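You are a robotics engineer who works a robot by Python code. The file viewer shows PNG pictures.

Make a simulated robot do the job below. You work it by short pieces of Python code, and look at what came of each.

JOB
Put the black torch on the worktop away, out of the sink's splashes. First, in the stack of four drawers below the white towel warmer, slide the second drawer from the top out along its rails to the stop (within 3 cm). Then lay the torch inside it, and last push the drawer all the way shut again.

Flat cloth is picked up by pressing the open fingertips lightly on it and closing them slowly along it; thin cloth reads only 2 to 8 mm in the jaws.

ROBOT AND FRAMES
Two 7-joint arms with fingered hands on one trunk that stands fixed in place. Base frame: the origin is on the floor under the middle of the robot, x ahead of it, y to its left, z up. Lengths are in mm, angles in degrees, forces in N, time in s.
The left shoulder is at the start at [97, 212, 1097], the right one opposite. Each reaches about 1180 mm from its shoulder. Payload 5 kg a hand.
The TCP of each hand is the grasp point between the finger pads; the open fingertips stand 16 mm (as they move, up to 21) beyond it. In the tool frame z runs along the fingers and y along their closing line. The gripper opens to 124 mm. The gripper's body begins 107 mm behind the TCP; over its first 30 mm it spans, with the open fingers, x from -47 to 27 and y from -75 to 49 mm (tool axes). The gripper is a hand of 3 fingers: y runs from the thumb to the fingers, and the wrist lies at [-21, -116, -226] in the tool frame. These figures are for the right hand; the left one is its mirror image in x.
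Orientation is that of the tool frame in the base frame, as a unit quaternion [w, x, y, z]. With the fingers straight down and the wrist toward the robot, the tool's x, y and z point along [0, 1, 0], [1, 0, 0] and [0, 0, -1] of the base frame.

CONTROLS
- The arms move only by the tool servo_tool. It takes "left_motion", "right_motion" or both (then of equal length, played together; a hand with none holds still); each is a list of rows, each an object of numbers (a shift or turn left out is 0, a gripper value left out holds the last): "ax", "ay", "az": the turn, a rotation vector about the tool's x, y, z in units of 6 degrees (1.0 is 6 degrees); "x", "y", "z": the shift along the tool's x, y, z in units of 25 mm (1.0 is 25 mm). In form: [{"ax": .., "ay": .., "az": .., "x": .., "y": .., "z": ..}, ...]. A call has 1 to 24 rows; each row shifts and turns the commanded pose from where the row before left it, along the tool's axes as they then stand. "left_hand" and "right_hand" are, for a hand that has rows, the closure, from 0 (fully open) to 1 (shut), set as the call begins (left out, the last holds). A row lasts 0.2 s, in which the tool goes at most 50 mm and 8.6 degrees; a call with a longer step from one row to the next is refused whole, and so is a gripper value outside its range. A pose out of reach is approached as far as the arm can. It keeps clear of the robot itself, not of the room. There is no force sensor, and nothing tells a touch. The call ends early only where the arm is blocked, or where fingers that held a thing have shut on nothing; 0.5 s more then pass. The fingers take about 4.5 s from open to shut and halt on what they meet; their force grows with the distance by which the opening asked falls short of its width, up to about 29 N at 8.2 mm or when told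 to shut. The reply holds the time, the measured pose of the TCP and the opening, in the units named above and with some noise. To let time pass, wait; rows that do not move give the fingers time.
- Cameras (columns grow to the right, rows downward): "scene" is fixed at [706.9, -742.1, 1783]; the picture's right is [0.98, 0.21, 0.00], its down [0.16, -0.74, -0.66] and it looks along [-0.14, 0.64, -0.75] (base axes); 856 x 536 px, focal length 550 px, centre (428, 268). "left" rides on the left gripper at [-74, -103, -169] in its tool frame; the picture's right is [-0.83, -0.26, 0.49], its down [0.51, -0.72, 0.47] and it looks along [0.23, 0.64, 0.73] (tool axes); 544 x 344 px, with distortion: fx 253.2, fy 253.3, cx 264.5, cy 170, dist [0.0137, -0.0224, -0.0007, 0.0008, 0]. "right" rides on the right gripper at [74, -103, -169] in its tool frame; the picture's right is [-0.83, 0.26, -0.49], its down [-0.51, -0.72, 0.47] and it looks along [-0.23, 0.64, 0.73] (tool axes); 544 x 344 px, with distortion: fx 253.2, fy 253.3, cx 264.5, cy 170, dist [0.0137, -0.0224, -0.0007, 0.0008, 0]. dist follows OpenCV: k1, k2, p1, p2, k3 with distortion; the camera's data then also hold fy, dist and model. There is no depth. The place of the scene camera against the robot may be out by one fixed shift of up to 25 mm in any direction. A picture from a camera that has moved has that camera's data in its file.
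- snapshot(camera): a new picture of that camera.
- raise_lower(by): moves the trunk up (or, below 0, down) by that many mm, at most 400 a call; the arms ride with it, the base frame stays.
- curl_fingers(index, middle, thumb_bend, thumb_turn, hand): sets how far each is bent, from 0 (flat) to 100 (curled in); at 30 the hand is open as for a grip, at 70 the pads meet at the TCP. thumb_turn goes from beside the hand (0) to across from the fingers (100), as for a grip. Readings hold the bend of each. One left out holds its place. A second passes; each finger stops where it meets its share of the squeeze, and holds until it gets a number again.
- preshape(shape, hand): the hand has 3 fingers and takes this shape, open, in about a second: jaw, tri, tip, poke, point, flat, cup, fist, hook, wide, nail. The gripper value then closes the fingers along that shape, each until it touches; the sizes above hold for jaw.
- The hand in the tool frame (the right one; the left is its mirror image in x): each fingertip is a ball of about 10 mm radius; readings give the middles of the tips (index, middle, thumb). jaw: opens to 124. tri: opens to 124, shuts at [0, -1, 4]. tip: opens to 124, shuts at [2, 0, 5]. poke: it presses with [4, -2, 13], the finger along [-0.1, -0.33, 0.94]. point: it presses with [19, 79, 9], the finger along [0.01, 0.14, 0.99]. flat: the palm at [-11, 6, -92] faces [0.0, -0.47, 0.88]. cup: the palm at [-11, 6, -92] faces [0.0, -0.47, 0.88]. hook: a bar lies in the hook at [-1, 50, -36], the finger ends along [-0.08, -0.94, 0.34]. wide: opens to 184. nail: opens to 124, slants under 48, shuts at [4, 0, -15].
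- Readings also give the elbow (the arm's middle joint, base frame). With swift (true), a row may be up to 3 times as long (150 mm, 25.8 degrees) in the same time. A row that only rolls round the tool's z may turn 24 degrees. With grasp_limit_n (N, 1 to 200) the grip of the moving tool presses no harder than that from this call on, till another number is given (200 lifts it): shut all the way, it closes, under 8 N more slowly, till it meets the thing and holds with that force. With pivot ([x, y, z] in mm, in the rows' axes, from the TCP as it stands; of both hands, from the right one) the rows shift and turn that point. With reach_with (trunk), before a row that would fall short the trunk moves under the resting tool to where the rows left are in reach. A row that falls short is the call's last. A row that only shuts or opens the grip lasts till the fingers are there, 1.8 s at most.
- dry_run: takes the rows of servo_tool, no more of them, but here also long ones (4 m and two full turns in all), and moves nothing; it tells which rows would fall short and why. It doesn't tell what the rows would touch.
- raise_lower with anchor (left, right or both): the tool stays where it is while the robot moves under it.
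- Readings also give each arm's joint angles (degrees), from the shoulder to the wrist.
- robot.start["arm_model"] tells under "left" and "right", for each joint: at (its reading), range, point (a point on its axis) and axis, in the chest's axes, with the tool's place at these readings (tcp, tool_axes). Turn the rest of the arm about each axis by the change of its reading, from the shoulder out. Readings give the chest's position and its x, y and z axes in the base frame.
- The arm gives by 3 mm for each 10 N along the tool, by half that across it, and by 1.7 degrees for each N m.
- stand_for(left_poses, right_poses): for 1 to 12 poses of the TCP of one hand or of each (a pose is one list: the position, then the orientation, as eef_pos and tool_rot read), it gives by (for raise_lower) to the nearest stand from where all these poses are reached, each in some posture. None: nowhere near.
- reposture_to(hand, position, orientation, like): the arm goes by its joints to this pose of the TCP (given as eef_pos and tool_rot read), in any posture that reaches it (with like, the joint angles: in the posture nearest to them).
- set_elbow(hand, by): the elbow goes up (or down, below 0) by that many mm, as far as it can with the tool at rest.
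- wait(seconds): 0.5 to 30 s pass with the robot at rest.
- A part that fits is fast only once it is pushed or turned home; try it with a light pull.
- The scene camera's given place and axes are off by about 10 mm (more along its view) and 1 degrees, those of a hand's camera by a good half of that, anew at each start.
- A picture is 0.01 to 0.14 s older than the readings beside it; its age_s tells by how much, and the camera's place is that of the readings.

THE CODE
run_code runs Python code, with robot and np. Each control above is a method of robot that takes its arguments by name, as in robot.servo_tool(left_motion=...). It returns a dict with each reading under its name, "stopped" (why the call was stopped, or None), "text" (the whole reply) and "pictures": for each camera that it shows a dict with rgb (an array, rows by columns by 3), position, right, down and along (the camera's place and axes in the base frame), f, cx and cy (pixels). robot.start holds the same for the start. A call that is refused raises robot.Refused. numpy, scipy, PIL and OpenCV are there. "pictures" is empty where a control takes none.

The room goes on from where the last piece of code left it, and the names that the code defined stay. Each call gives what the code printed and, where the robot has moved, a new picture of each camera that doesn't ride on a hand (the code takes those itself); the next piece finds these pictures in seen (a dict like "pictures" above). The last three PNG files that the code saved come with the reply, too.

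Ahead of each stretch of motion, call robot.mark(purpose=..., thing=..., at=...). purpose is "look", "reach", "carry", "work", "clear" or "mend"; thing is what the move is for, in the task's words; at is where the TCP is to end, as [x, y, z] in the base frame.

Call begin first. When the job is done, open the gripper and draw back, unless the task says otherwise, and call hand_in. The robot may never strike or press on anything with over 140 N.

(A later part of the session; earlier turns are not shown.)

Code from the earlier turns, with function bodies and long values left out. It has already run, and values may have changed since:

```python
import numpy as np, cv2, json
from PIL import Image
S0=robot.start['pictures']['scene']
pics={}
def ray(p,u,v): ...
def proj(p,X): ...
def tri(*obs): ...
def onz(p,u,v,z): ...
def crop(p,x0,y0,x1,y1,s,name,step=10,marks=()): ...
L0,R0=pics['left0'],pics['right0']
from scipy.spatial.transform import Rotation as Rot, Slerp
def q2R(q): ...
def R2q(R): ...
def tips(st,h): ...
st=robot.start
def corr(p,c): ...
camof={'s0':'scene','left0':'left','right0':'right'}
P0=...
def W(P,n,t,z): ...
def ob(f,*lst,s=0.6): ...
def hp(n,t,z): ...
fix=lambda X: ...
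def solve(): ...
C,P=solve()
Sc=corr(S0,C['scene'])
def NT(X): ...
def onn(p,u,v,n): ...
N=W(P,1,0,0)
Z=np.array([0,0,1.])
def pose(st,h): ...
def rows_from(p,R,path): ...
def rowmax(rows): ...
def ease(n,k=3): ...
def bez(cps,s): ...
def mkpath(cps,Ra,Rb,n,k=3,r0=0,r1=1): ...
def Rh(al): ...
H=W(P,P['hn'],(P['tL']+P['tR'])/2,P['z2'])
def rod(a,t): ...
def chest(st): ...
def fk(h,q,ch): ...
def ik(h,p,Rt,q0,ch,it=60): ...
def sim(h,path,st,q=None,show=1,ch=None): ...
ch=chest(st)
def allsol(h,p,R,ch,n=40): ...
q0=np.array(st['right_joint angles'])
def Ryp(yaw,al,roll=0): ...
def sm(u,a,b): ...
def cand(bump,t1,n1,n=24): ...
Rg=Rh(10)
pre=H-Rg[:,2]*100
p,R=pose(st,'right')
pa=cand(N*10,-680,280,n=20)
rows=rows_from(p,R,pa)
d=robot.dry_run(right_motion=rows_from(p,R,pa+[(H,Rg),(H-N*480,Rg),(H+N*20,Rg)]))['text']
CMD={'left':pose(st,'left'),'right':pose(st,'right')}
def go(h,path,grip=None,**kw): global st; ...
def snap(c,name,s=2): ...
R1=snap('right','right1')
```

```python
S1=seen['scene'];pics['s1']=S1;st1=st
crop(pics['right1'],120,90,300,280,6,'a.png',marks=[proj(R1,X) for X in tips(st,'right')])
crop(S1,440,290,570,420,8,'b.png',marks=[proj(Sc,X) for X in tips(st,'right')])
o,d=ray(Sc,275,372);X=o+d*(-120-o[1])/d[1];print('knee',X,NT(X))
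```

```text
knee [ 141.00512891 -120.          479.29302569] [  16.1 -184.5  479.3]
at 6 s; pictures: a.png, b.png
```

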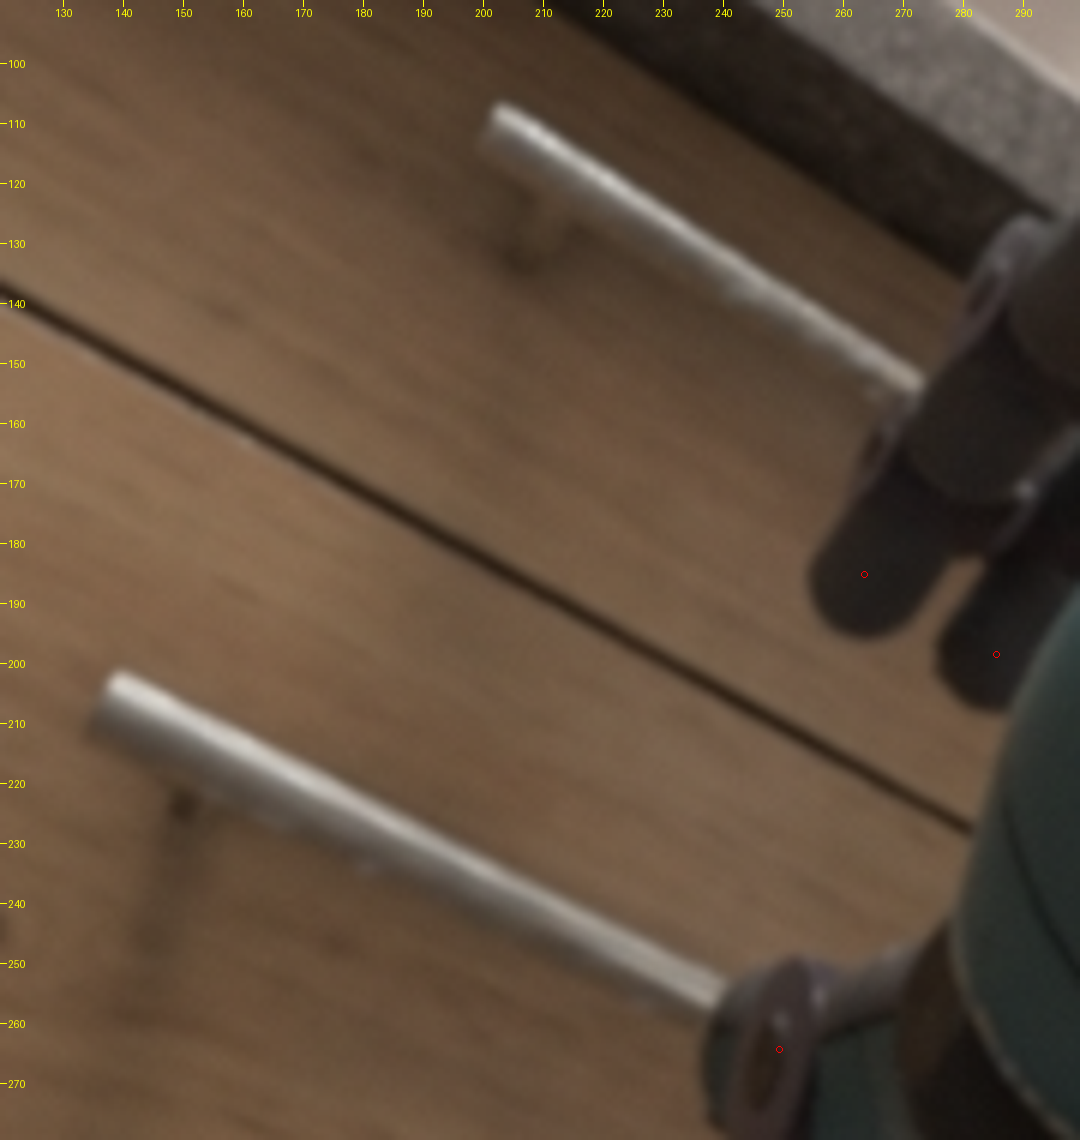

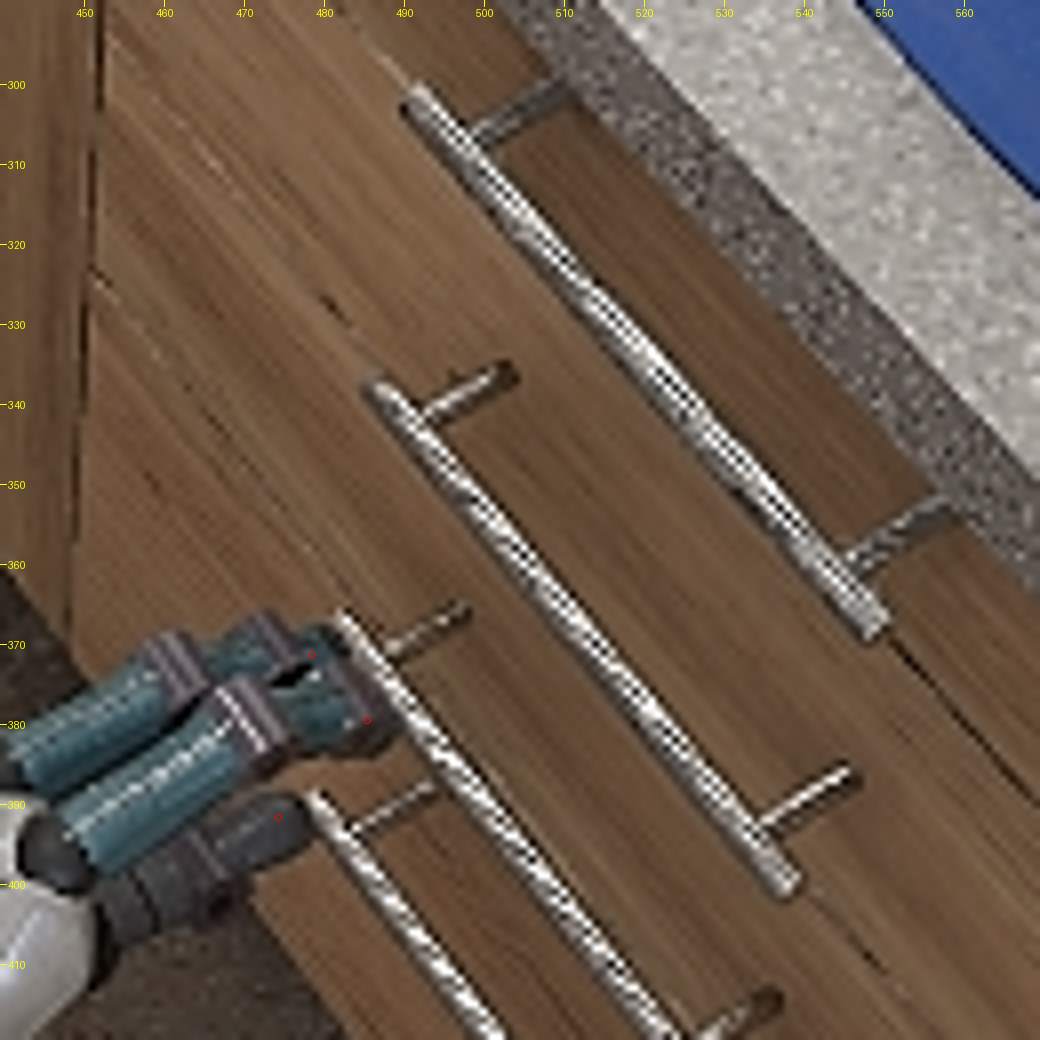

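```python
camof.update(s1='scene',right1='right')
P0.update(g12=725.,g23=580.,dL=-272.,dR=-877.,u1=-600.,u2=-600.,u3=-600,u4=-600,u5=-400)
ob(hp('hn','tL','z1'),('s1',490.8,301.8),('right1',201.3,109.5),s=.8)
ob(hp('hn','tL','z2'),('right1',136.3,206.5),s=.8)
ob(hp('hn','u1','z2'),('right1',235,255.5),s=1)
ob(hp('fn','pL','z2'),('s1',503.3,335.8),('right1',150.5,222),s=1)
ob(hp('fn','dL','g12'),('right1',3,72.3),s=1)
ob(hp('fn','dR','g12'),('right1',387.5,286.5),('s0',625.5,454),s=1)
ob(hp('fn','u2','g12'),('right1',280,227),s=.7)
ob(hp('fn','u3','g12'),('s0',551,370),s=.7)
ob(hp('fn','dR','g23'),('s0',607,480.5),s=1)
ob(hp('fn','u4','g23'),('right1',250,342),s=1)
ob(hp('fn','u5','g23'),('right1',1,238),s=1)
T1=tips(st1,'right')
ob(fix(T1[0]),('right1',263.7,186),s=1);ob(fix(T1[1]),('right1',285,198.5),('s1',485,380),s=1);ob(fix(T1[2]),('s1',474.3,392.3),s=1)
C,P=solve()
Sc=corr(S0,C['scene']);Lc=corr(L0,C['left'])
N=W(P,1,0,0);T=W(P,0,1,0);H=W(P,P['hn'],(P['tL']+P['tR'])/2,P['z2']);print(H)
```

```text
cost 21.661459120006715 229
{'scene': [-4.67, 0.97, 1.61, -1.14, -0.48, -0.47], 'left': [-0.69, -0.7, 1.22, -0.16, -0.04, 0.09], 'right': [3.38, -0.37, 1.81, -0.36, 0.73, 0.01]}
{'th': (44.7, 0.2), 'hn': (482.0, 1.9), 'fn': (521.2, 2.2), 'tL': (-476.2, 1.7), 'tR': (-675.2, 1.7), 'pL': (-495.6, 1.8), 'pR': (-655.5, 1.9), 'z1': (796.8, 1.1), 'z2': (652.3, 0.8), 'z3': (509.2, 2.3), 'z4': (387.2, 3.2), 'top': (910.2, 1.5), 'cn': (481.8, 2.9), 'ct': (-897.4, 1.9), 'Ax': (745.6, 0.9), 'Ay': (3.5, 1.1), 'Bx': (886.6, 1.2), 'By': (-144.7, 1.1), 'Cx': (1036.7, 1.6), 'Cy': (-3.4, 1.3), 'Dx': (896.8, 1.3), 'Dy': (144.8, 1.4), 'rx': (1126.0, 2.8), 'ry': (-5.6, 2.1), 'rz': (929.2, 3.0), 'wx': (1174.5, 2.6), 'wy': (-33.3, 2.5), 'tx': (710.9, 2.0), 'ty': (279.9, 2.8), 'tz': (932.5, 4.3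), 's1x': (665.6, 2.0), 's1y': (212.8, 2.4), 's2x': (615.9, 1.7), 's2y': (179.5, 2.1), 'sz': (940.2, 3.9), 'vx': (870.0, 1000.0), 'vy': (230.0, 1000.0), 'vz': (950.0, 1000.0), 'g12': (723.6, 0.9), 'g23': (579.9, 0.9), 'dL': (-275.2, 2.8), 'dR': (-875.3, 2.3), 'u1': (-593.5, 2.0), 'u2': (-653.3, 2.0), 'u3': (-654.7, 2.3), 'u4': (-663.7, 2.2), 'u5': (-388.7, 2.3)}
[747.60243019 -70.131125   652.28189304]
at 6 s; pictures: none, as the robot has not moved
```

```python
Rg=Rh(10);Hg=H+Rg[:,2]*3+T*2
robot.mark(purpose='reach',thing='handle of the second drawer from the top',at=[float(v) for v in Hg])
go('right',mkpath([CMD['right'][0],Hg],CMD['right'][1],Rg,6,k=2),0.7)
go('right',[(Hg,Rg)],1.0)
print(st['right_bend'],st['right_fingertips'])
R2=snap('right','right2')
S2=snap('scene','s2',0);crop(S2,440,290,570,420,6,'b.png')
```

```text
right t 7.2 stopped None pos [748.9 -64.6 651.4] NT [ 486.8 -572.7  651.4] err NT [ 1.9  1.  -0.4] rot err [0. 0. 0.] gap 35.3 q [50.3, 34.3, -42.8, 86.3, -160.2, -42.2, -162.3] elbow [-161.1 -485.2  708.4]
right t 9.3 stopped None pos [753.4 -63.2 649.1] NT [ 491.  -574.9  649.1] err NT [ 6.  -1.2 -2.7] rot err [ 0.2 -0.2  0.2] gap 1.3 q [50.5, 34.0, -42.9, 86.0, -160.2, -42.0, -162.2] elbow [-161.  -486.1  708.2]
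[71.0, 71.0, 69.0, 100.0] [[13.5, 7.5, 3.6], [-14.5, 4.8, 3.7], [1.3, -7.2, 1.8]]
at 9 s; pictures: scene, right2.png, b.png
```

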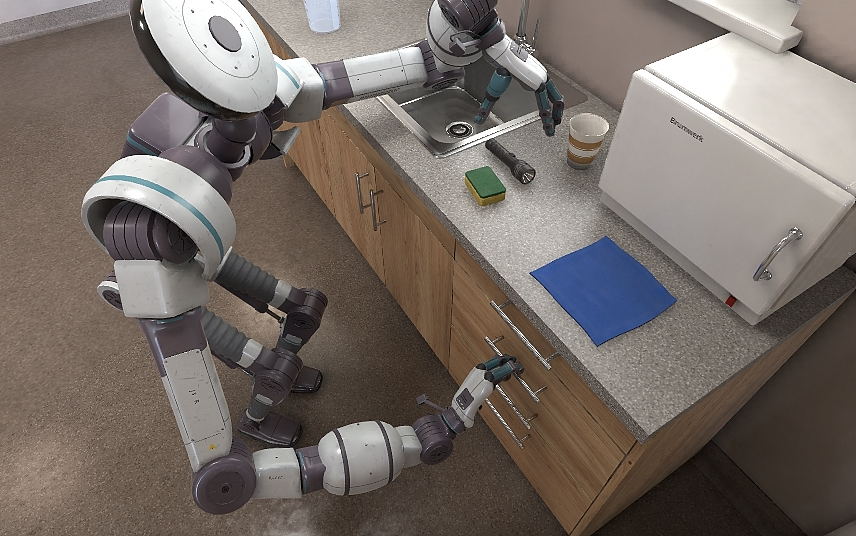

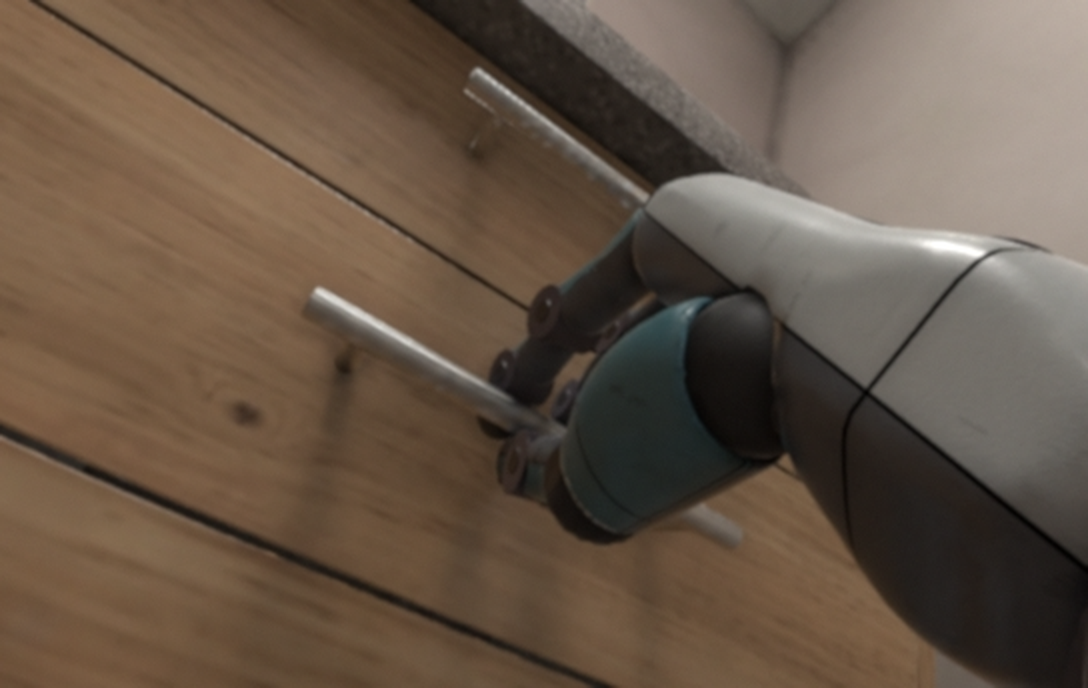

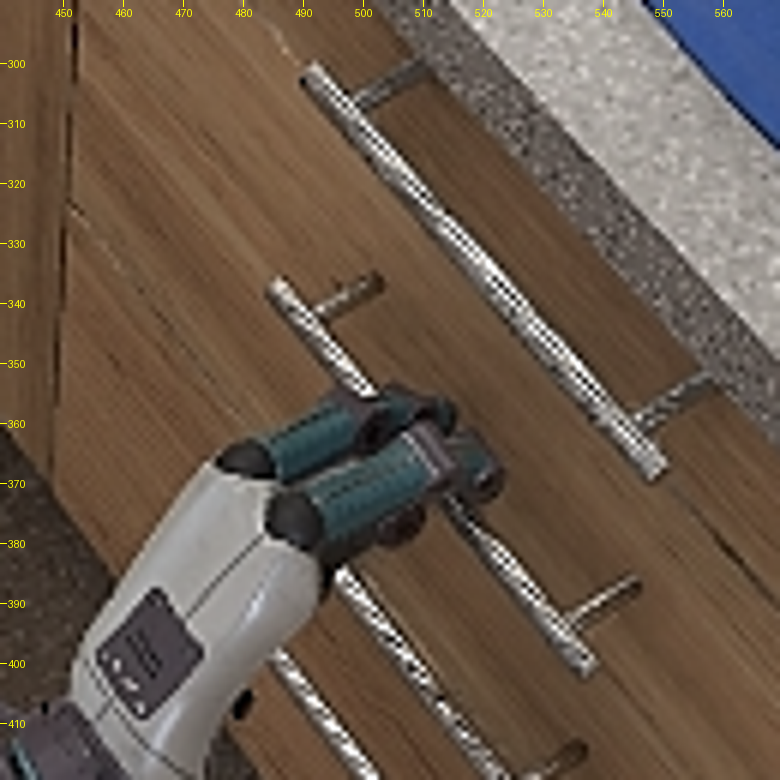

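```python
robot.mark(purpose='work',thing='second drawer from the top',at=[float(v) for v in Hg-N*400])
go('right',[(Hg-N*d,Rg) for d in (4,10,18)])
err=NT(pose(st,'right')[0]-CMD['right'][0])[0]
if err<14 and not st['stopped']:
    go('right',mkpath([Hg-N*18,Hg-N*200],Rg,Rg,11,k=2))
print(st['right_bend'],st['right_fingertips'])
R3=snap('right','right3')
```

```text
right t 10.4 stopped None pos [736.2 -78.6 649.3] NT [ 468.  -573.7  649.3] err NT [ 1.   0.  -2.5] rot err [ 0.3 -0.   0.2] gap 0.0 q [48.5, 35.8, -42.0, 87.9, -159.7, -42.6, -162.5] elbow [-179.3 -484.4  710.3]
right t 13.0 stopped None pos [ 609.1 -207.5  649.1] NT [ 287.  -576.   649.1] err NT [ 2.  -2.2 -2.7] rot err [ 0.2 -0.   0.4] gap 0.0 q [30.9, 51.0, -34.2, 98.4, -155.2, -52.6, -163.5] elbow [-328.6 -477.7  778.8]
[71.0, 72.0, 70.0, 100.0] [[13.7, 3.4, 2.8], [-15.3, 0.6, 2.2], [0.3, -6.1, 0.9]]
at 13 s; pictures: scene, right3.png
```

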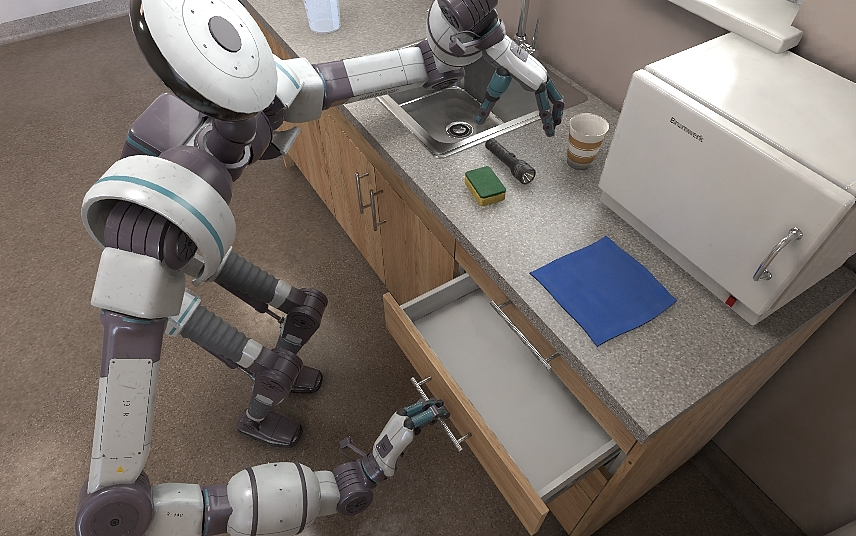

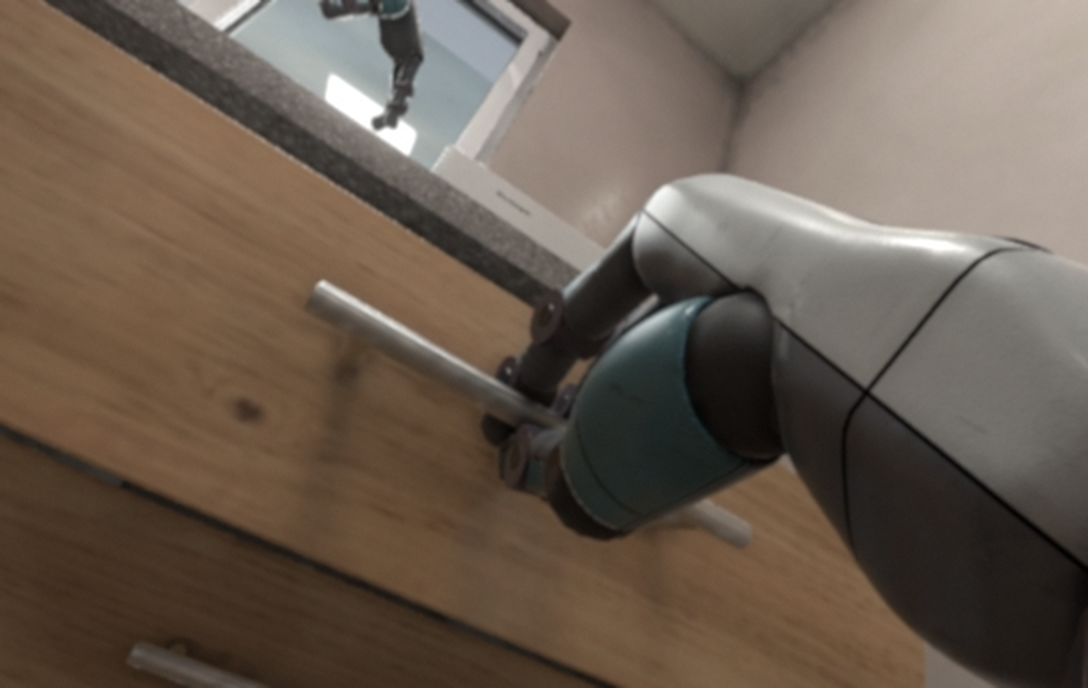

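```python
d=200;off=-Z*1.5-T*1.0
while d<520:
    go('right',[(Hg+off-N*(d+12),Rg),(Hg+off-N*(d+24),Rg)]);d+=24
    e=NT(pose(st,'right')[0]-CMD['right'][0])
    off=off+T*e[1]*0.3
    if e[0]>5.5 or st['stopped'] or st['right_finger_gap']>5: break
print(d,st['right_bend'],st['right_fingertips'])
R4=snap('right','right4')
```

```text
right t 13.7 stopped None pos [ 591.  -224.6  648.9] NT [ 262.1 -575.4  648.9] err NT [ 1.1 -0.6 -1.4] rot err [0.1 0.2 0.3] gap 0.0 q [28.3, 52.9, -33.1, 99.0, -154.5, -54.7, -163.6] elbow [-347.1 -473.8  791.3]
right t 14.5 stopped None pos [ 574.  -239.1  648.3] NT [ 239.8 -573.7  648.3] err NT [ 2.8  1.2 -2. ] rot err [ 0.1 -0.1  0.1] gap 0.0 q [25.6, 54.7, -32.0, 99.6, -153.9, -56.8, -164.1] elbow [-362.4 -473.6  805.3]
right t 15.4 stopped None pos [ 556.8 -258.7  647.8] NT [ 213.8 -575.6  647.8] err NT [ 0.8 -1.  -2.5] rot err [-0.1 -0.   0.2] gap 0.0 q [22.9, 56.6, -30.8, 99.9, -153.2, -59.1, -164.3] elbow [-375.5 -474.2  819.9]
right t 16.2 stopped None pos [ 540.5 -274.4  646.1] NT [ 191.1 -575.2  646.1] err NT [ 2.2 -0.4 -4.2] rot err [ 0.2 -0.2  0.2] gap 0.0 q [20.8, 58.8, -30.6, 99.9, -151.7, -61.8, -165.1] elbow [-389.3 -477.7  836. ]
right t 17.0 stopped None pos [ 523.3 -290.9  647.1] NT [ 167.3 -574.9  647.1] err NT [ 2.3  0.1 -3.2] rot err [0.1 0.  0.2] gap 0.0 q [18.0, 60.6, -29.6, 100.1, -151.0, -64.2, -165.4] elbow [-402.2 -477.2  849.2]
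right t 17.8 stopped None pos [ 507.  -307.3  648.2] NT [ 144.2 -575.1  648.2] err NT [ 3.2 -0.1 -2.1] rot err [0.  0.1 0.2] gap 0.0 q [15.3, 62.3, -28.5, 100.0, -150.2, -66.7, -165.8] elbow [-410.6 -476.   865.8]
right t 18.6 stopped None pos [ 490.  -326.   646.8] NT [ 118.9 -576.4  646.8] err NT [ 2.  -1.4 -3.5] rot err [ 0.2 -0.1  0.2] gap 0.0 q [12.3, 64.1, -27.5, 99.8, -149.5, -69.4, -166.2] elbow [-418.7 -478.6  881.2]
right t 19.3 stopped None pos [ 471.1 -341.9  648.5] NT [  94.3 -574.4  648.5] err NT [ 1.3  1.  -1.8] rot err [ 0.3 -0.   0.2] gap 0.0 q [9.4, 65.8, -26.5, 99.4, -148.6, -72.4, -166.5] elbow [-428.2 -479.7  895.1]
right t 20.1 stopped None pos [ 456.  -358.1  647.3] NT [  72.2 -575.3  647.3] err NT [ 3.2 -0.2 -3. ] rot err [ 0.1 -0.   0.3] gap 0.0 q [6.5, 67.5, -25.5, 99.0, -147.8, -75.1, -167.0] elbow [-435.  -480.3  910.9]
right t 20.9 stopped None pos [ 438.9 -374.9  647.2] NT [  48.2 -575.2  647.2] err NT [ 3.2 -0.  -3.1] rot err [-0.   0.1  0.1] gap 0.0 q [4.0, 69.6, -25.4, 98.6, -146.4, -78.4, -168.0] elbow [-439.2 -484.3  925.7]
right t 21.7 stopped None pos [ 423.  -391.1  647.2] NT [  25.5 -575.5  647.2] err NT [ 4.6 -0.4 -3.1] rot err [-0.1 -0.   0.2] gap 0.0 q [1.1, 71.1, -24.7, 97.8, -145.7, -81.4, -168.4] elbow [-443.2 -487.9  940. ]
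right t 22.6 stopped None pos [ 418.4 -396.1  647.6] NT [  18.7 -575.8  647.6] err NT [21.8 -0.6 -2.7] rot err [0.4 0.  0.1] gap 0.0 q [0.1, 71.6, -24.3, 97.4, -145.6, -82.4, -168.4] elbow [-445.9 -492.   941.2]
488 [70.0, 72.0, 72.0, 100.0] [[9.5, 7.0, 5.2], [-15.9, 1.7, 3.7], [-0.1, -6.4, 1.4]]
at 23 s; pictures: scene, right4.png
```

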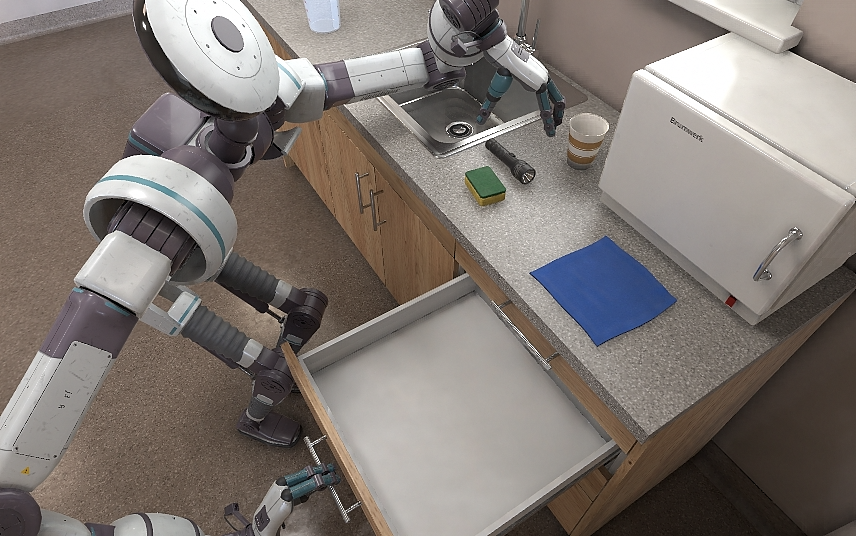

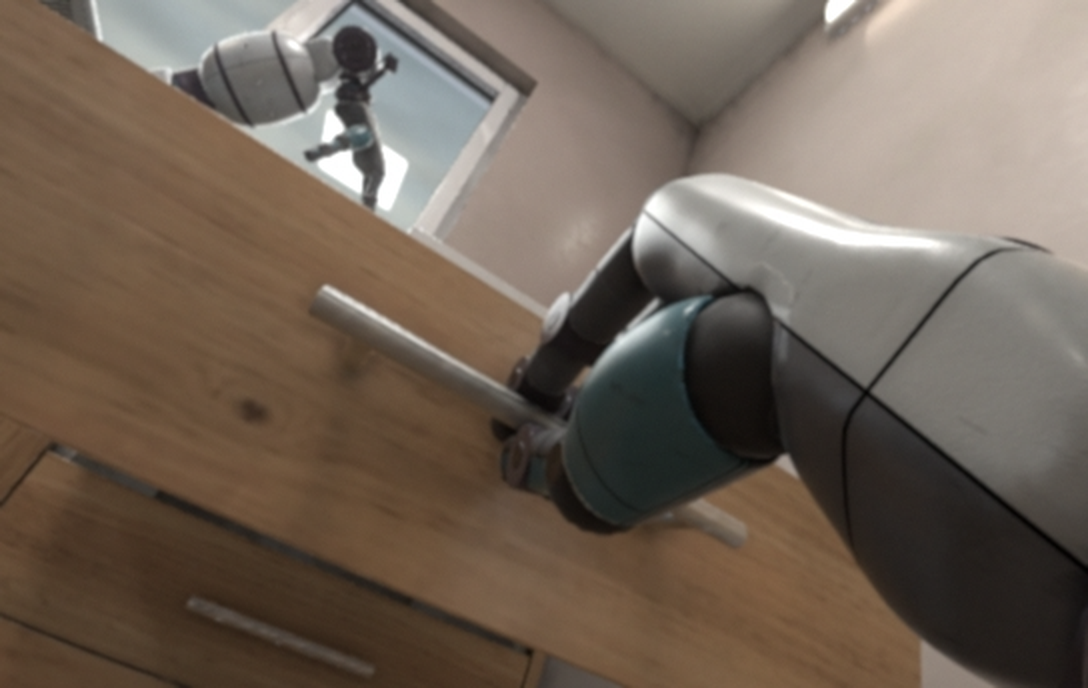

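```python
Hopen=W(P,21,-575.5,648.5)
robot.mark(purpose='work',thing='second drawer from the top',at=[float(v) for v in Hopen])
go('right',mkpath([CMD['right'][0],Hopen],Rg,Rg,2,k=0))
S3=snap('scene','s3',0);L3=snap('left','left3',0)
crop(S3,270,250,500,420,5,'a.png')
crop(S3,440,390,660,536,5,'b.png')
im=S3['rgb'].astype(float);q=dict(S3);q['rgb']=(255*(im/255)**0.6).astype(np.uint8)
crop(q,475,130,545,190,16,'c.png',step=5)
```

```text
right t 23.6 stopped None pos [ 419.8 -393.4  648.2] NT [  21.6 -574.9  648.2] err NT [ 0.6  0.6 -0.3] rot err [0.1 0.2 0.3] gap 0.0 q [0.8, 71.1, -24.4, 97.5, -145.9, -81.8, -168.1] elbow [-444.5 -487.4  939.8]
at 24 s; pictures: scene, a.png, b.png, c.png
```

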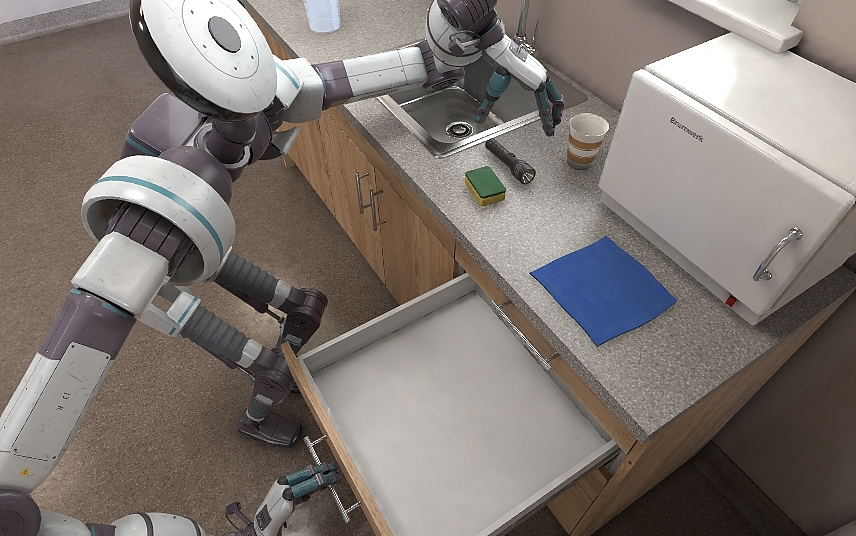

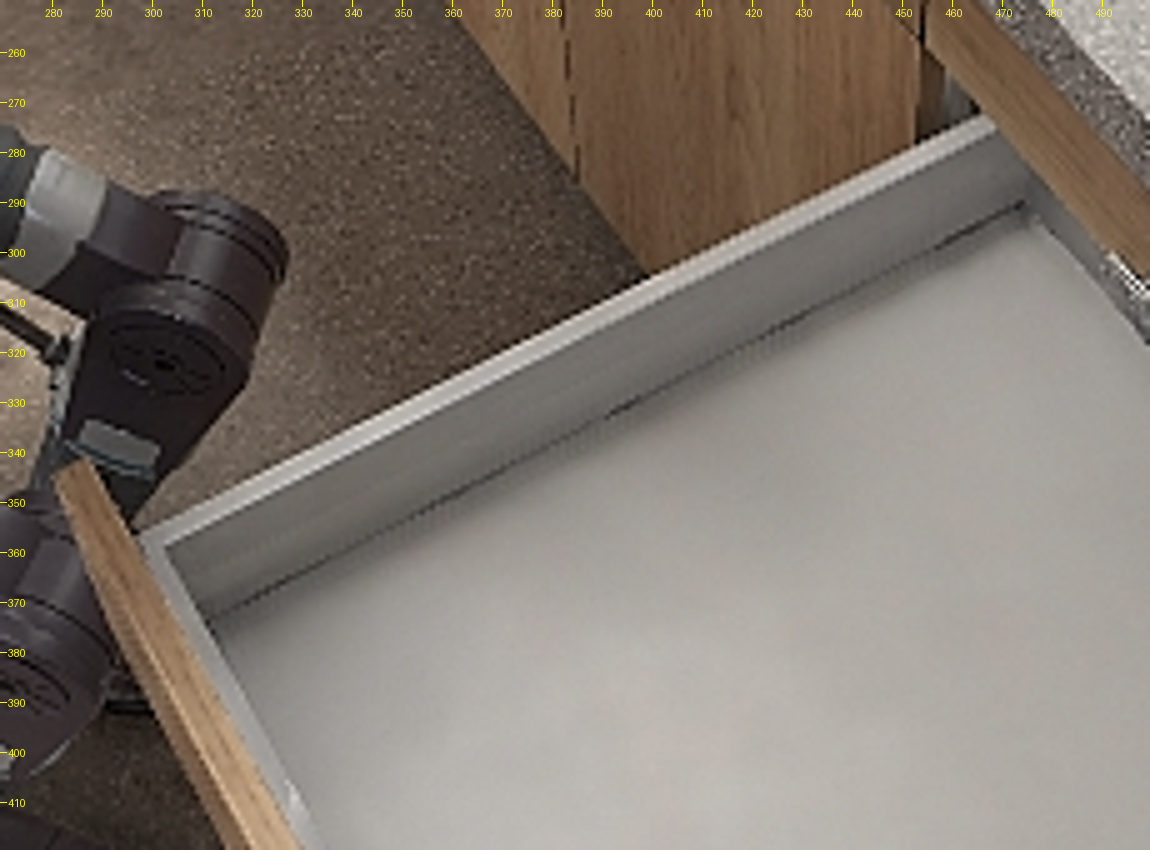

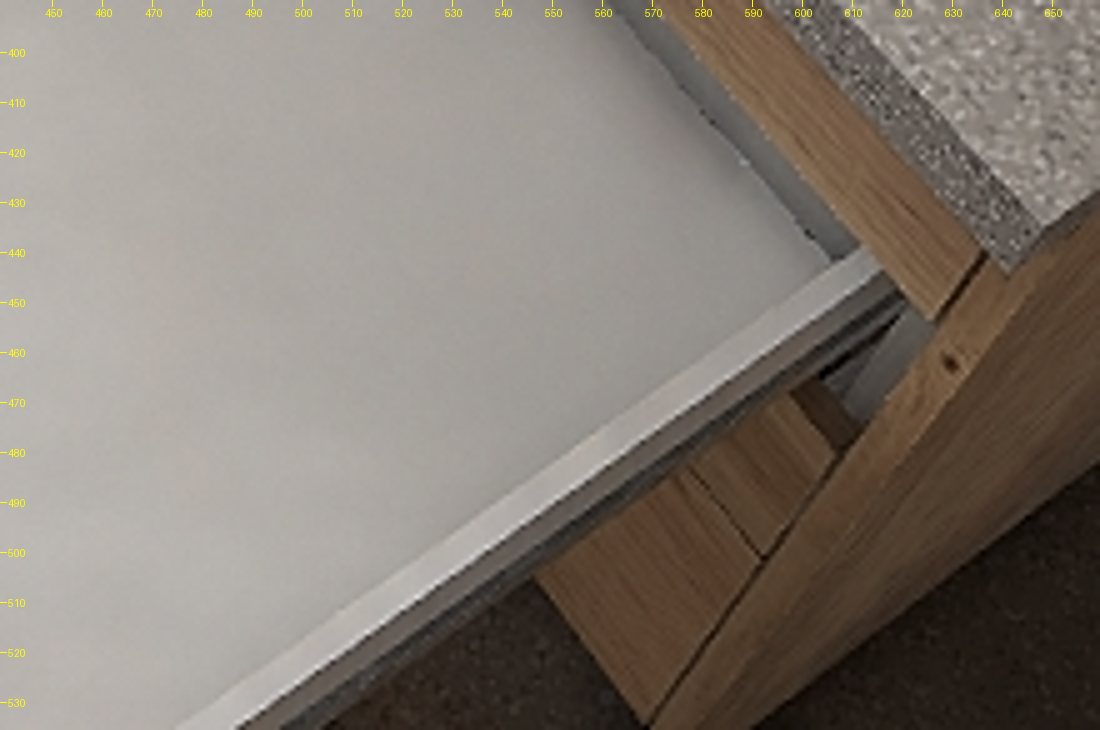

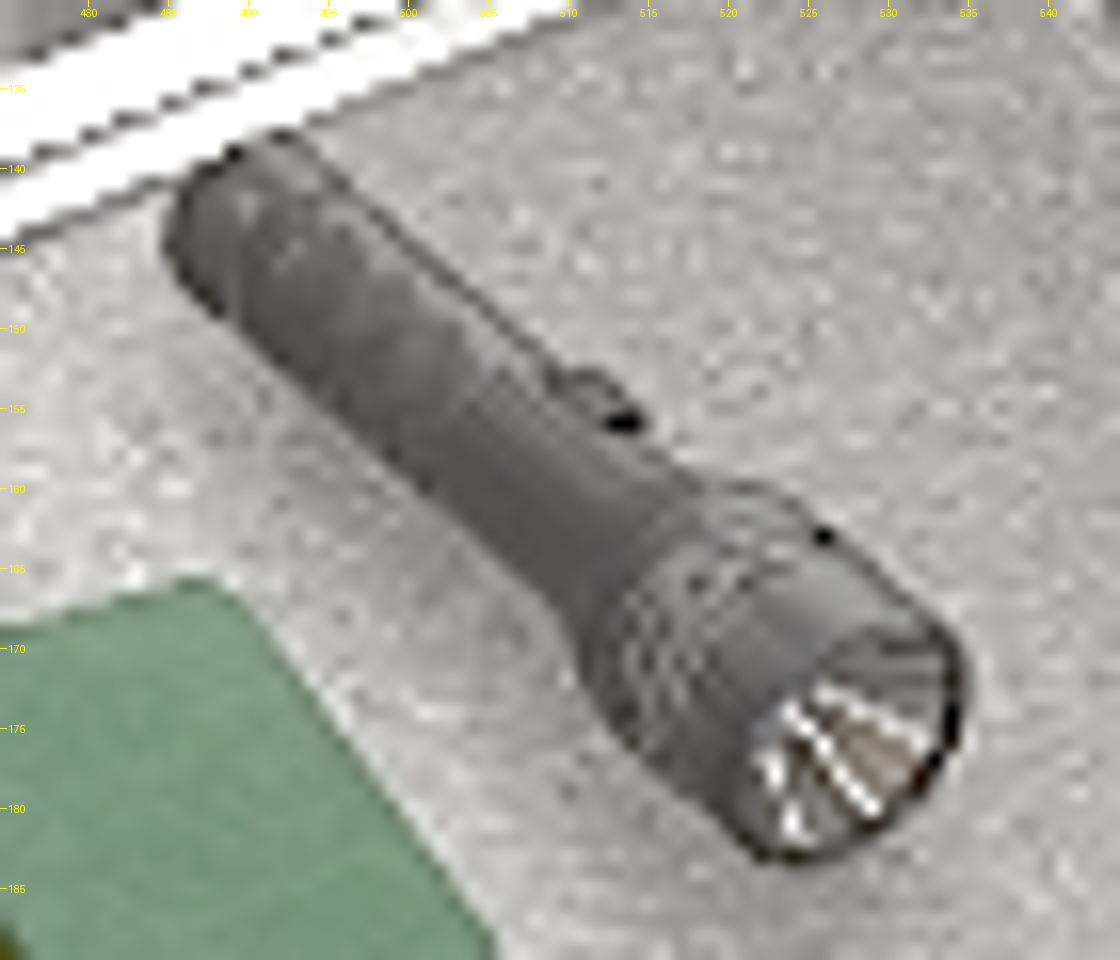

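```python
def ont(p,u,v,t):
    o,d=ray(p,u,v);return o+d*(t-o@T)/(d@T)
for z in (660,670,680,690):
    a=[NT(onz(Sc,*uv,z)) for uv in ((302,358.5),(468,275.5),(475,535),(611,439))];print(z,a,np.mean([x[1] for x in a]))
for t in (-300,-305,-310): print(t,[NT(ont(Sc,*uv,t)) for uv in ((312,373),(394,331),(474,290.5))])
print('handle now',NT(onz(Sc,305.5,437.5,652)),NT(onz(Sc,347,521,652)))
hd=np.array([P['tx'],P['ty'],P['tz']]);tl=onz(Sc,490,143.5,P['top']+15)
print('head',hd,NT(hd),'tail',tl,NT(tl),np.linalg.norm(hd-tl),np.degrees(np.arctan2(*(tl-hd)[[1,0]])))
print('barrel L0',NT(onz(Lc,232,343,926)),NT(onz(Lc,253,343,926)),'head',NT(onz(Lc,267.5,245.5,932)),NT(onz(Lc,293,257.5,932)))
print('switch',NT(onz(Sc,512,154.5,944)))
print('sponge',[NT(onz(Sc,*uv,940)) for uv in ((487.5,165.5),(505.5,189.5),(481,197),(464.5,172.5))])
print('cup',NT(onz(Sc,579,160,910)),'warmer',NT(onz(Sc,601,199,910)),'sink rim',NT(onz(Sc,480,143,911)),'tap',NT(onz(Sc,523,55,911)))
```

```text
660 [array([  79. , -299.8,  660. ]), array([ 551.6, -299.4,  660. ]), array([ 201.1, -828.7,  660. ]), array([ 553.2, -827.1,  660. ])] -563.75
670 [array([  78. , -306.3,  670. ]), array([ 546.5, -305.9,  670. ]), array([ 199.1, -830.5,  670. ]), array([ 548.1, -828.9,  670. ])] -567.9
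680 [array([  77.1, -312.7,  680. ]), array([ 541.4, -312.4,  680. ]), array([ 197.1, -832.2,  680. ]), array([ 543. , -830.6,  680. ])] -571.975
690 [array([  76.2, -319.1,  690. ]), array([ 536.2, -318.8,  690. ]), array([ 195.2, -833.9,  690. ]), array([ 537.7, -832.3,  690. ])] -576.0250000000001
-300 [array([  90.4, -300. ,  581.2]), array([ 322.5, -300. ,  581.1]), array([ 576.8, -300. ,  578.7])]
-305 [array([  89.6, -305. ,  589.5]), array([ 320.1, -305. ,  589.4]), array([ 572.7, -305. ,  587. ])]
-310 [array([  88.8, -310. ,  597.8]), array([ 317.7, -310. ,  597.7]), array([ 568.5, -310. ,  595.3])]
handle now [   7.6 -477.8  652. ] [   7.2 -675.3  652. ]
head [710.85960631 279.8895952  932.47778157] [ 702.1 -301.1  932.5] tail [605.7 392.9 925.2] [ 706.9 -146.8  925.2] 154.5408052801863 132.93911358045747
barrel L0 [ 722.7 -159.   926. ] [ 691.9 -175.9  926. ] head [ 727.6 -301.9  932. ] [ 679.2 -300.9  932. ]
switch [ 710.5 -228.8  944. ]
sponge [array([ 639.4, -226.9,  940. ]), array([ 624.3, -317.3,  940. ]), array([ 562.5, -308.1,  940. ]), array([ 578.8, -219. ,  940. ])]
cup [ 867.8 -302.1  910. ] warmer [ 814.8 -435.7  910. ] sink rim [ 698.7 -117.   911. ] tap [1064.5  168.9  911. ]
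at 24 s; pictures: none, as the robot has not moved
```

```python
p,R=pose(st,'left');CMD['left']=(np.array([664.7,219.7,1116.0]),Ryp(0,90))
def Rl(yaw,al=90): return Ryp(yaw,al)
G=W(P,705.2,-212,931);print(G)
for al in (90,80):
    Rt=Rl(43,al)
    pre=G-Rt[:,2]*70
    pa=mkpath([p,pre+Z*50,pre],R,Rt,9,k=2)
    print('al',al);q=sim('left',pa+mkpath([pre,G],Rt,Rt,4,k=1),st,show=2)
    D=W(P,300,-450,640)
    pc=mkpath([G,G+Z*260,W(P,300,-380,1080),W(P,280,-450,950),D],Rt,Rt,24,k=2)
    q=sim('left',pc,st,q=q,show=2)
```

```text
[650.34950764 345.39333797 931.        ]
al 90
0 [ 111.   48.  -36.  122.   66. -115.   54.] 0.0 elb [ 693.   90. 1041.] wr [ 561. -212. 1338.] tcp [ 632. -305. 1112.]
2 [ 111.   53.  -40.  124.   64. -115.   62.] 0.0 elb [ 691.  132. 1047.] wr [ 568. -197. 1317.] tcp [ 654. -276. 1091.]
4 [ 111.   59.  -45.  125.   62. -115.   71.] 0.0 elb [ 685.  178. 1055.] wr [ 579. -184. 1288.] tcp [ 680. -244. 1062.]
6 [ 112.   64.  -52.  126.   60. -115.   82.] 0.0 elb [ 677.  211. 1063.] wr [ 589. -180. 1251.] tcp [ 701. -217. 1025.]
8 [ 114.   65.  -58.  127.   59. -115.   89.] 0.001 elb [ 676.  218. 1069.] wr [ 590. -187. 1226.] tcp [ 705. -212. 1001.]
10 [ 111.   66.  -59.  128.   57. -112.   91.] 0.0 elb [ 672.  227. 1058.] wr [ 590. -187. 1192.] tcp [ 705. -212.  966.]
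12 [ 108.   67.  -61.  129.   54. -109.   92.] 0.001 elb [ 668.  235. 1047.] wr [ 590. -187. 1157.] tcp [ 705. -212.  931.]
0 [ 109.   66.  -60.  129.   55. -110.   92.] 0.001 elb [ 670.  232. 1051.] wr [ 590. -187. 1170.] tcp [ 705. -212.  944.]
2 [ 119.   64.  -63.  128.   62. -115.   93.] 0.0 elb [ 678.  211. 1088.] wr [ 573. -194. 1232.] tcp [ 688. -219. 1006.]
4 [ 140.   60.  -80.  129.   73. -115.  102.] 0.0 elb [ 680.  181. 1173.] wr [ 521. -218. 1284.] tcp [ 636. -242. 1058.]
6 [ 150.   52.  -87.  130.   82. -115.  113.] 0.001 elb [ 675.  128. 1233.] wr [ 452. -249. 1302.] tcp [ 567. -274. 1076.]
8 [ 152.   43.  -89.  131.   88. -115.  125.] 0.0 elb [ 665.   57. 1268.] wr [ 382. -284. 1295.] tcp [ 497. -309. 1070.]
10 [ 151.   33.  -90.  131.   91. -115.  136.] 0.0 elb [ 648.  -24. 1281.] wr [ 317. -319. 1270.] tcp [ 432. -344. 1045.]
12 [ 148.   23.  -92.  130.   91. -114.  145.] 0.0 elb [ 624. -102. 1273.] wr [ 261. -352. 1228.] tcp [ 376. -377. 1002.]
14 [ 144.   15.  -95.  128.   87. -112.  152.] 0.0 elb [ 599. -168. 1246.] wr [ 218. -381. 1169.] tcp [ 333. -406.  943.]
16 [ 139.   10. -101.  126.   82. -110.  156.] 0.0 elb [ 579. -214. 1205.] wr [ 192. -403. 1098.] tcp [ 308. -428.  873.]
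18 [ 134.    6. -107.  123.   75. -107.  159.] 0.0 elb [ 566. -242. 1158.] wr [ 182. -417. 1022.] tcp [ 297. -441.  796.]
20 [ 129.    4. -113.  119.   69. -104.  160.] 0.0 elb [ 557. -257. 1110.] wr [ 181. -423.  944.] tcp [ 296. -448.  718.]
22 [ 124.    3. -118.  115.   63. -100.  161.] 0.0 elb [ 550. -263. 1070.] wr [ 184. -425.  879.] tcp [ 299. -450.  653.]
23 [ 123.    2. -119.  115.   62. -100.  161.] 0.001 elb [ 548. -264. 1062.] wr [ 185. -425.  866.] tcp [ 300. -450.  640.]
al 80
0 [ 111.   48.  -36.  122.   65. -115.   54.] 0.001 elb [ 693.   90. 1040.] wr [ 558. -211. 1337.] tcp [ 631. -305. 1112.]
2 [ 110.   53.  -39.  126.   61. -115.   62.] 0.0 elb [ 690.  133. 1044.] wr [ 553. -193. 1311.] tcp [ 650. -276. 1091.]
4 [ 110.   59.  -45.  130.   57. -115.   72.] 0.0 elb [ 684.  181. 1054.] wr [ 549. -179. 1274.] tcp [ 672. -243. 1061.]
6 [ 114.   65.  -57.  132.   53. -115.   85.] 0.0 elb [ 676.  216. 1072.] wr [ 546. -177. 1229.] tcp [ 690. -217. 1024.]
8 [ 120.   66.  -68.  133.   51. -115.   94.] 0.0 elb [ 676.  221. 1090.] wr [ 541. -186. 1202.] tcp [ 693. -212. 1000.]
10 [ 117.   67.  -70.  134.   48. -112.   95.] 0.0 elb [ 672.  229. 1078.] wr [ 547. -186. 1168.] tcp [ 699. -212.  966.]
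12 [ 114.   67.  -72.  133.   45. -109.   96.] 0.001 elb [ 670.  236. 1067.] wr [ 553. -186. 1133.] tcp [ 705. -212.  931.]
0 [ 115.   67.  -71.  133.   46. -110.   96.] 0.001 elb [ 671.  234. 1071.] wr [ 552. -186. 1146.] tcp [ 705. -212.  944.]
2 [ 124.   65.  -71.  133.   53. -115.   96.] 0.0 elb [ 678.  213. 1103.] wr [ 536. -193. 1208.] tcp [ 688. -219. 1006.]
4 [ 147.   59.  -89.  133.   66. -115.  106.] 0.0 elb [ 676.  178. 1199.] wr [ 484. -216. 1260.] tcp [ 636. -242. 1058.]
6 [ 157.   49.  -96.  134.   76. -115.  118.] 0.0 elb [ 663.  119. 1270.] wr [ 415. -248. 1278.] tcp [ 567. -274. 1076.]
8 [ 159.   39.  -98.  134.   84. -115.  129.] 0.0 elb [ 643.   42. 1314.] wr [ 345. -283. 1272.] tcp [ 497. -309. 1070.]
10 [ 158.   28.  -97.  134.   88. -115.  140.] 0.0 elb [ 618.  -44. 1329.] wr [ 280. -318. 1247.] tcp [ 432. -344. 1045.]
12 [ 155.   18.  -98.  131.   89. -114.  150.] 0.0 elb [ 588. -127. 1320.] wr [ 223. -351. 1204.] tcp [ 376. -377. 1002.]
14 [ 150.    9. -102.  129.   87. -113.  157.] 0.0 elb [ 557. -197. 1290.] wr [ 181. -380. 1145.] tcp [ 333. -406.  943.]
16 [ 145.    3. -107.  125.   83. -111.  161.] 0.0 elb [ 533. -247. 1246.] wr [ 155. -402. 1075.] tcp [ 308. -428.  873.]
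18 [ 139.   -1. -113.  122.   77. -109.  164.] 0.0 elb [ 517. -280. 1196.] wr [ 145. -416.  998.] tcp [ 297. -441.  796.]
20 [ 133.   -4. -119.  118.   71. -106.  166.] 0.0 elb [ 505. -299. 1145.] wr [ 144. -422.  920.] tcp [ 296. -448.  718.]
22 [ 128.   -6. -125.  113.   67. -103.  167.] 0.0 elb [ 496. -308. 1101.] wr [ 147. -424.  855.] tcp [ 299. -450.  653.]
23 [ 127.   -6. -126.  113.   66. -102.  168.] 0.0 elb [ 495. -310. 1092.] wr [ 148. -424.  842.] tcp [ 300. -450.  640.]
at 24 s; pictures: none, as the robot has not moved
```

```python
def clear(pts):
    out=[]
    for a,b in ((pts[1],pts[3]),(pts[3],pts[5])):
        X=np.array([NT(a+(b-a)*u) for u in np.linspace(0,1,25)])
        out.append(np.hypot(np.maximum(0,482-X[:,0]),np.maximum(0,X[:,2]-910)).min())
    return out
def simc(h,path,q,ch):
    Q=[];cl=[];E=0
    for x,R_ in path:
        q,e,pts=ik(h,x,R_,q,ch);Q.append(q);cl.append(clear(pts));E=max(E,e)
    return np.array(Q),np.min(cl,axis=0).round(),E,pts
ch=chest(st);Rt=Rl(43);pre=G+Z*70
pa=mkpath([p,pre+Z*50,pre],R,Rt,9,k=2)
qG=sim('left',pa+mkpath([pre,G],Rt,Rt,4,k=1),st,show=0)
for yaw in (43,0,-25,-45):
  for al in (90,):
    for n_,t_ in ((220,-450),(300,-450),(220,-560),(300,-560),(260,-640)):
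        D=W(P,n_,t_,635)
        pc=mkpath([G,G+Z*260,W(P,n_,(t_-300)/2,1080),W(P,n_,t_,950),D],Rt,Rl(yaw,al),24,k=2,r0=.1,r1=.85)
        Q,cl,E,pts=simc('left',pc,qG,ch)
        print(yaw,al,n_,t_,'E',round(E,3),'clear',cl,Q[-1].round(),'maxq1',Q[:,0].max().round(),'elb',NT(pts[3]).round(),np.round(rowmax(rows_from(G,Rt,pc)),1))
```

```text
43 90 220 -450 E 0.001 clear [142. 142.] [ 126.   -9. -121.  113.   69.  -98.  169.] maxq1 154.0 elb [ 476. -322. 1079.] [41.8  0. ]
43 90 300 -450 E 0.001 clear [141.  97.] [ 123.    2. -119.  114.   61. -100.  161.] maxq1 152.0 elb [ 548. -262. 1055.] [39.1  0. ]
43 90 220 -560 E 0.001 clear [142. 142.] [ 124.  -13. -118.   96.   69.  -97.  156.] maxq1 153.0 elb [ 446. -339. 1065.] [43.7  0. ]
43 90 300 -560 E 0.001 clear [136. 105.] [ 121.   -4. -115.   97.   62.  -98.  150.] maxq1 151.0 elb [ 508. -296. 1046.] [41.2  0. ]
43 90 260 -640 E 0.001 clear [141. 136.] [ 121.  -13. -115.   83.   65.  -95.  144.] maxq1 151.0 elb [ 440. -340. 1044.] [44.2  0. ]
0 90 220 -450 E 0.001 clear [110.  76.] [ 118.    4. -119.  124.   37.  -94.  130.] maxq1 145.0 elb [ 553. -251. 1020.] [41.8  2.6]
0 90 300 -450 E 0.001 clear [80. 33.] [ 114.   16. -114.  124.   31.  -91.  118.] maxq1 142.0 elb [ 613. -166.  990.] [39.1  2.6]
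0 90 220 -560 E 0.001 clear [106.  82.] [ 118.   -1. -114.  108.   41.  -88.  120.] maxq1 144.0 elb [ 524. -278. 1016.] [43.7  2.6]
0 90 300 -560 E 0.001 clear [82. 43.] [ 114.    9. -109.  109.   36.  -86.  111.] maxq1 142.0 elb [ 577. -217.  992.] [41.2  2.6]
0 90 260 -640 E 0.001 clear [91. 69.] [ 115.   -1. -109.   96.   41.  -82.  109.] maxq1 142.0 elb [ 519. -278. 1001.] [44.2  2.6]
-25 90 220 -450 E 0.001 clear [52. 23.] [ 111.   15. -112.  127.   25.  -83.   99.] maxq1 139.0 elb [ 600. -173.  962.] [41.8  4.1]
-25 90 300 -450 E 0.001 clear [25.  0.] [ 105.   26. -105.  126.   24.  -78.   86.] maxq1 135.0 elb [637. -82. 935.] [39.1  4.1]
-25 90 220 -560 E 0.001 clear [56. 31.] [ 111.    8. -108.  112.   31.  -76.   92.] maxq1 138.0 elb [ 567. -219.  966.] [43.7  4.1]
-25 90 300 -560 E 0.001 clear [34.  3.] [ 107.   17. -102.  111.   30.  -73.   82.] maxq1 136.0 elb [ 605. -154.  944.] [41.2  4.1]
-25 90 260 -640 E 0.001 clear [49. 25.] [ 110.    6. -103.   99.   34.  -70.   82.] maxq1 137.0 elb [ 555. -228.  959.] [44.2  4.1]
-45 90 220 -450 E 0.001 clear [5. 0.] [ 103.   22. -104.  126.   25.  -70.   71.] maxq1 134.0 elb [ 618. -108.  915.] [41.8  5.3]
-45 90 300 -450 E 0.001 clear [0. 0.] [ 98.  31. -96. 125.  29. -65.  58.] maxq1 131.0 elb [639. -28. 899.] [39.1  5.3]
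-45 90 220 -560 E 0.001 clear [16.  0.] [ 105.   14. -101.  112.   32.  -65.   66.] maxq1 135.0 elb [ 585. -173.  926.] [43.7  5.3]
-45 90 300 -560 E 0.001 clear [0. 0.] [102.  21. -95. 110.  35. -61.  55.] maxq1 132.0 elb [ 612. -114.  910.] [41.2  5.3]
-45 90 260 -640 E 0.001 clear [15.  0.] [105.  11. -97.  99.  38. -59.  56.] maxq1 134.0 elb [ 569. -194.  925.] [44.2  5.3]
at 24 s; pictures: none, as the robot has not moved
```

```python
p,R=CMD['left'];pre=G+Z*65
pa=mkpath([p,pre+Z*50,pre],R,Rt,10,k=2);print(rowmax(rows_from(p,R,pa)))
D=W(P,250,-520,635)
pc=mkpath([G,G+Z*260,W(P,250,-410,1080),W(P,250,-520,950),D],Rt,Rl(30),12,k=0,r0=.1,r1=.85)
d=robot.dry_run(left_motion=rows_from(p,R,pa+[(G,Rt)]+pc))['text'];print(d);assert d.startswith('every')
robot.mark(purpose='reach',thing='black torch',at=[float(v) for v in G])
go('left',pa,0.55);print(st['left_fingertips'],NT(st['right_eef_pos']),st['chest position'])
L4=snap('left','left4',0);st4=st
crop(pics['left4'],140,110,420,344,4,'a.png',step=20,marks=[proj(L4,X) for X in (hd,tl,G,*tips(st,'left'))])
S4=snap('scene','s4',0);crop(S4,430,60,620,220,5,'b.png',marks=[proj(S4,X) for X in (hd,tl,G,*tips(st,'left'))])
```

```text
(np.float64(22.55225569209913), np.float64(5.375000000000029))
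every row is in reach
left fingertips at the last pose, as now bent (base frame): [[609.0, -166.0, 631.0], [596.0, -144.0, 630.0], [481.0, -230.0, 633.0]]
left t 26.1 stopped None pos [648.3 348.  995.2] NT [ 705.6 -208.7  995.2] err NT [ 0.4  3.3 -0.8] rot err [ 0.  -0.3 -0.1] gap 55.2 q [118.1, 66.3, -63.5, 127.1, 60.6, -112.3, 90.9] elbow [ 673.9  229.8 1085. ]
[[-8.1, 37.3, 5.5], [14.7, 36.9, 4.9], [0.0, -38.8, 3.8]] [  23.1 -574.4  647.3] [80.4, -1.5, 1110.5]
at 26 s; pictures: scene, a.png, b.png
```

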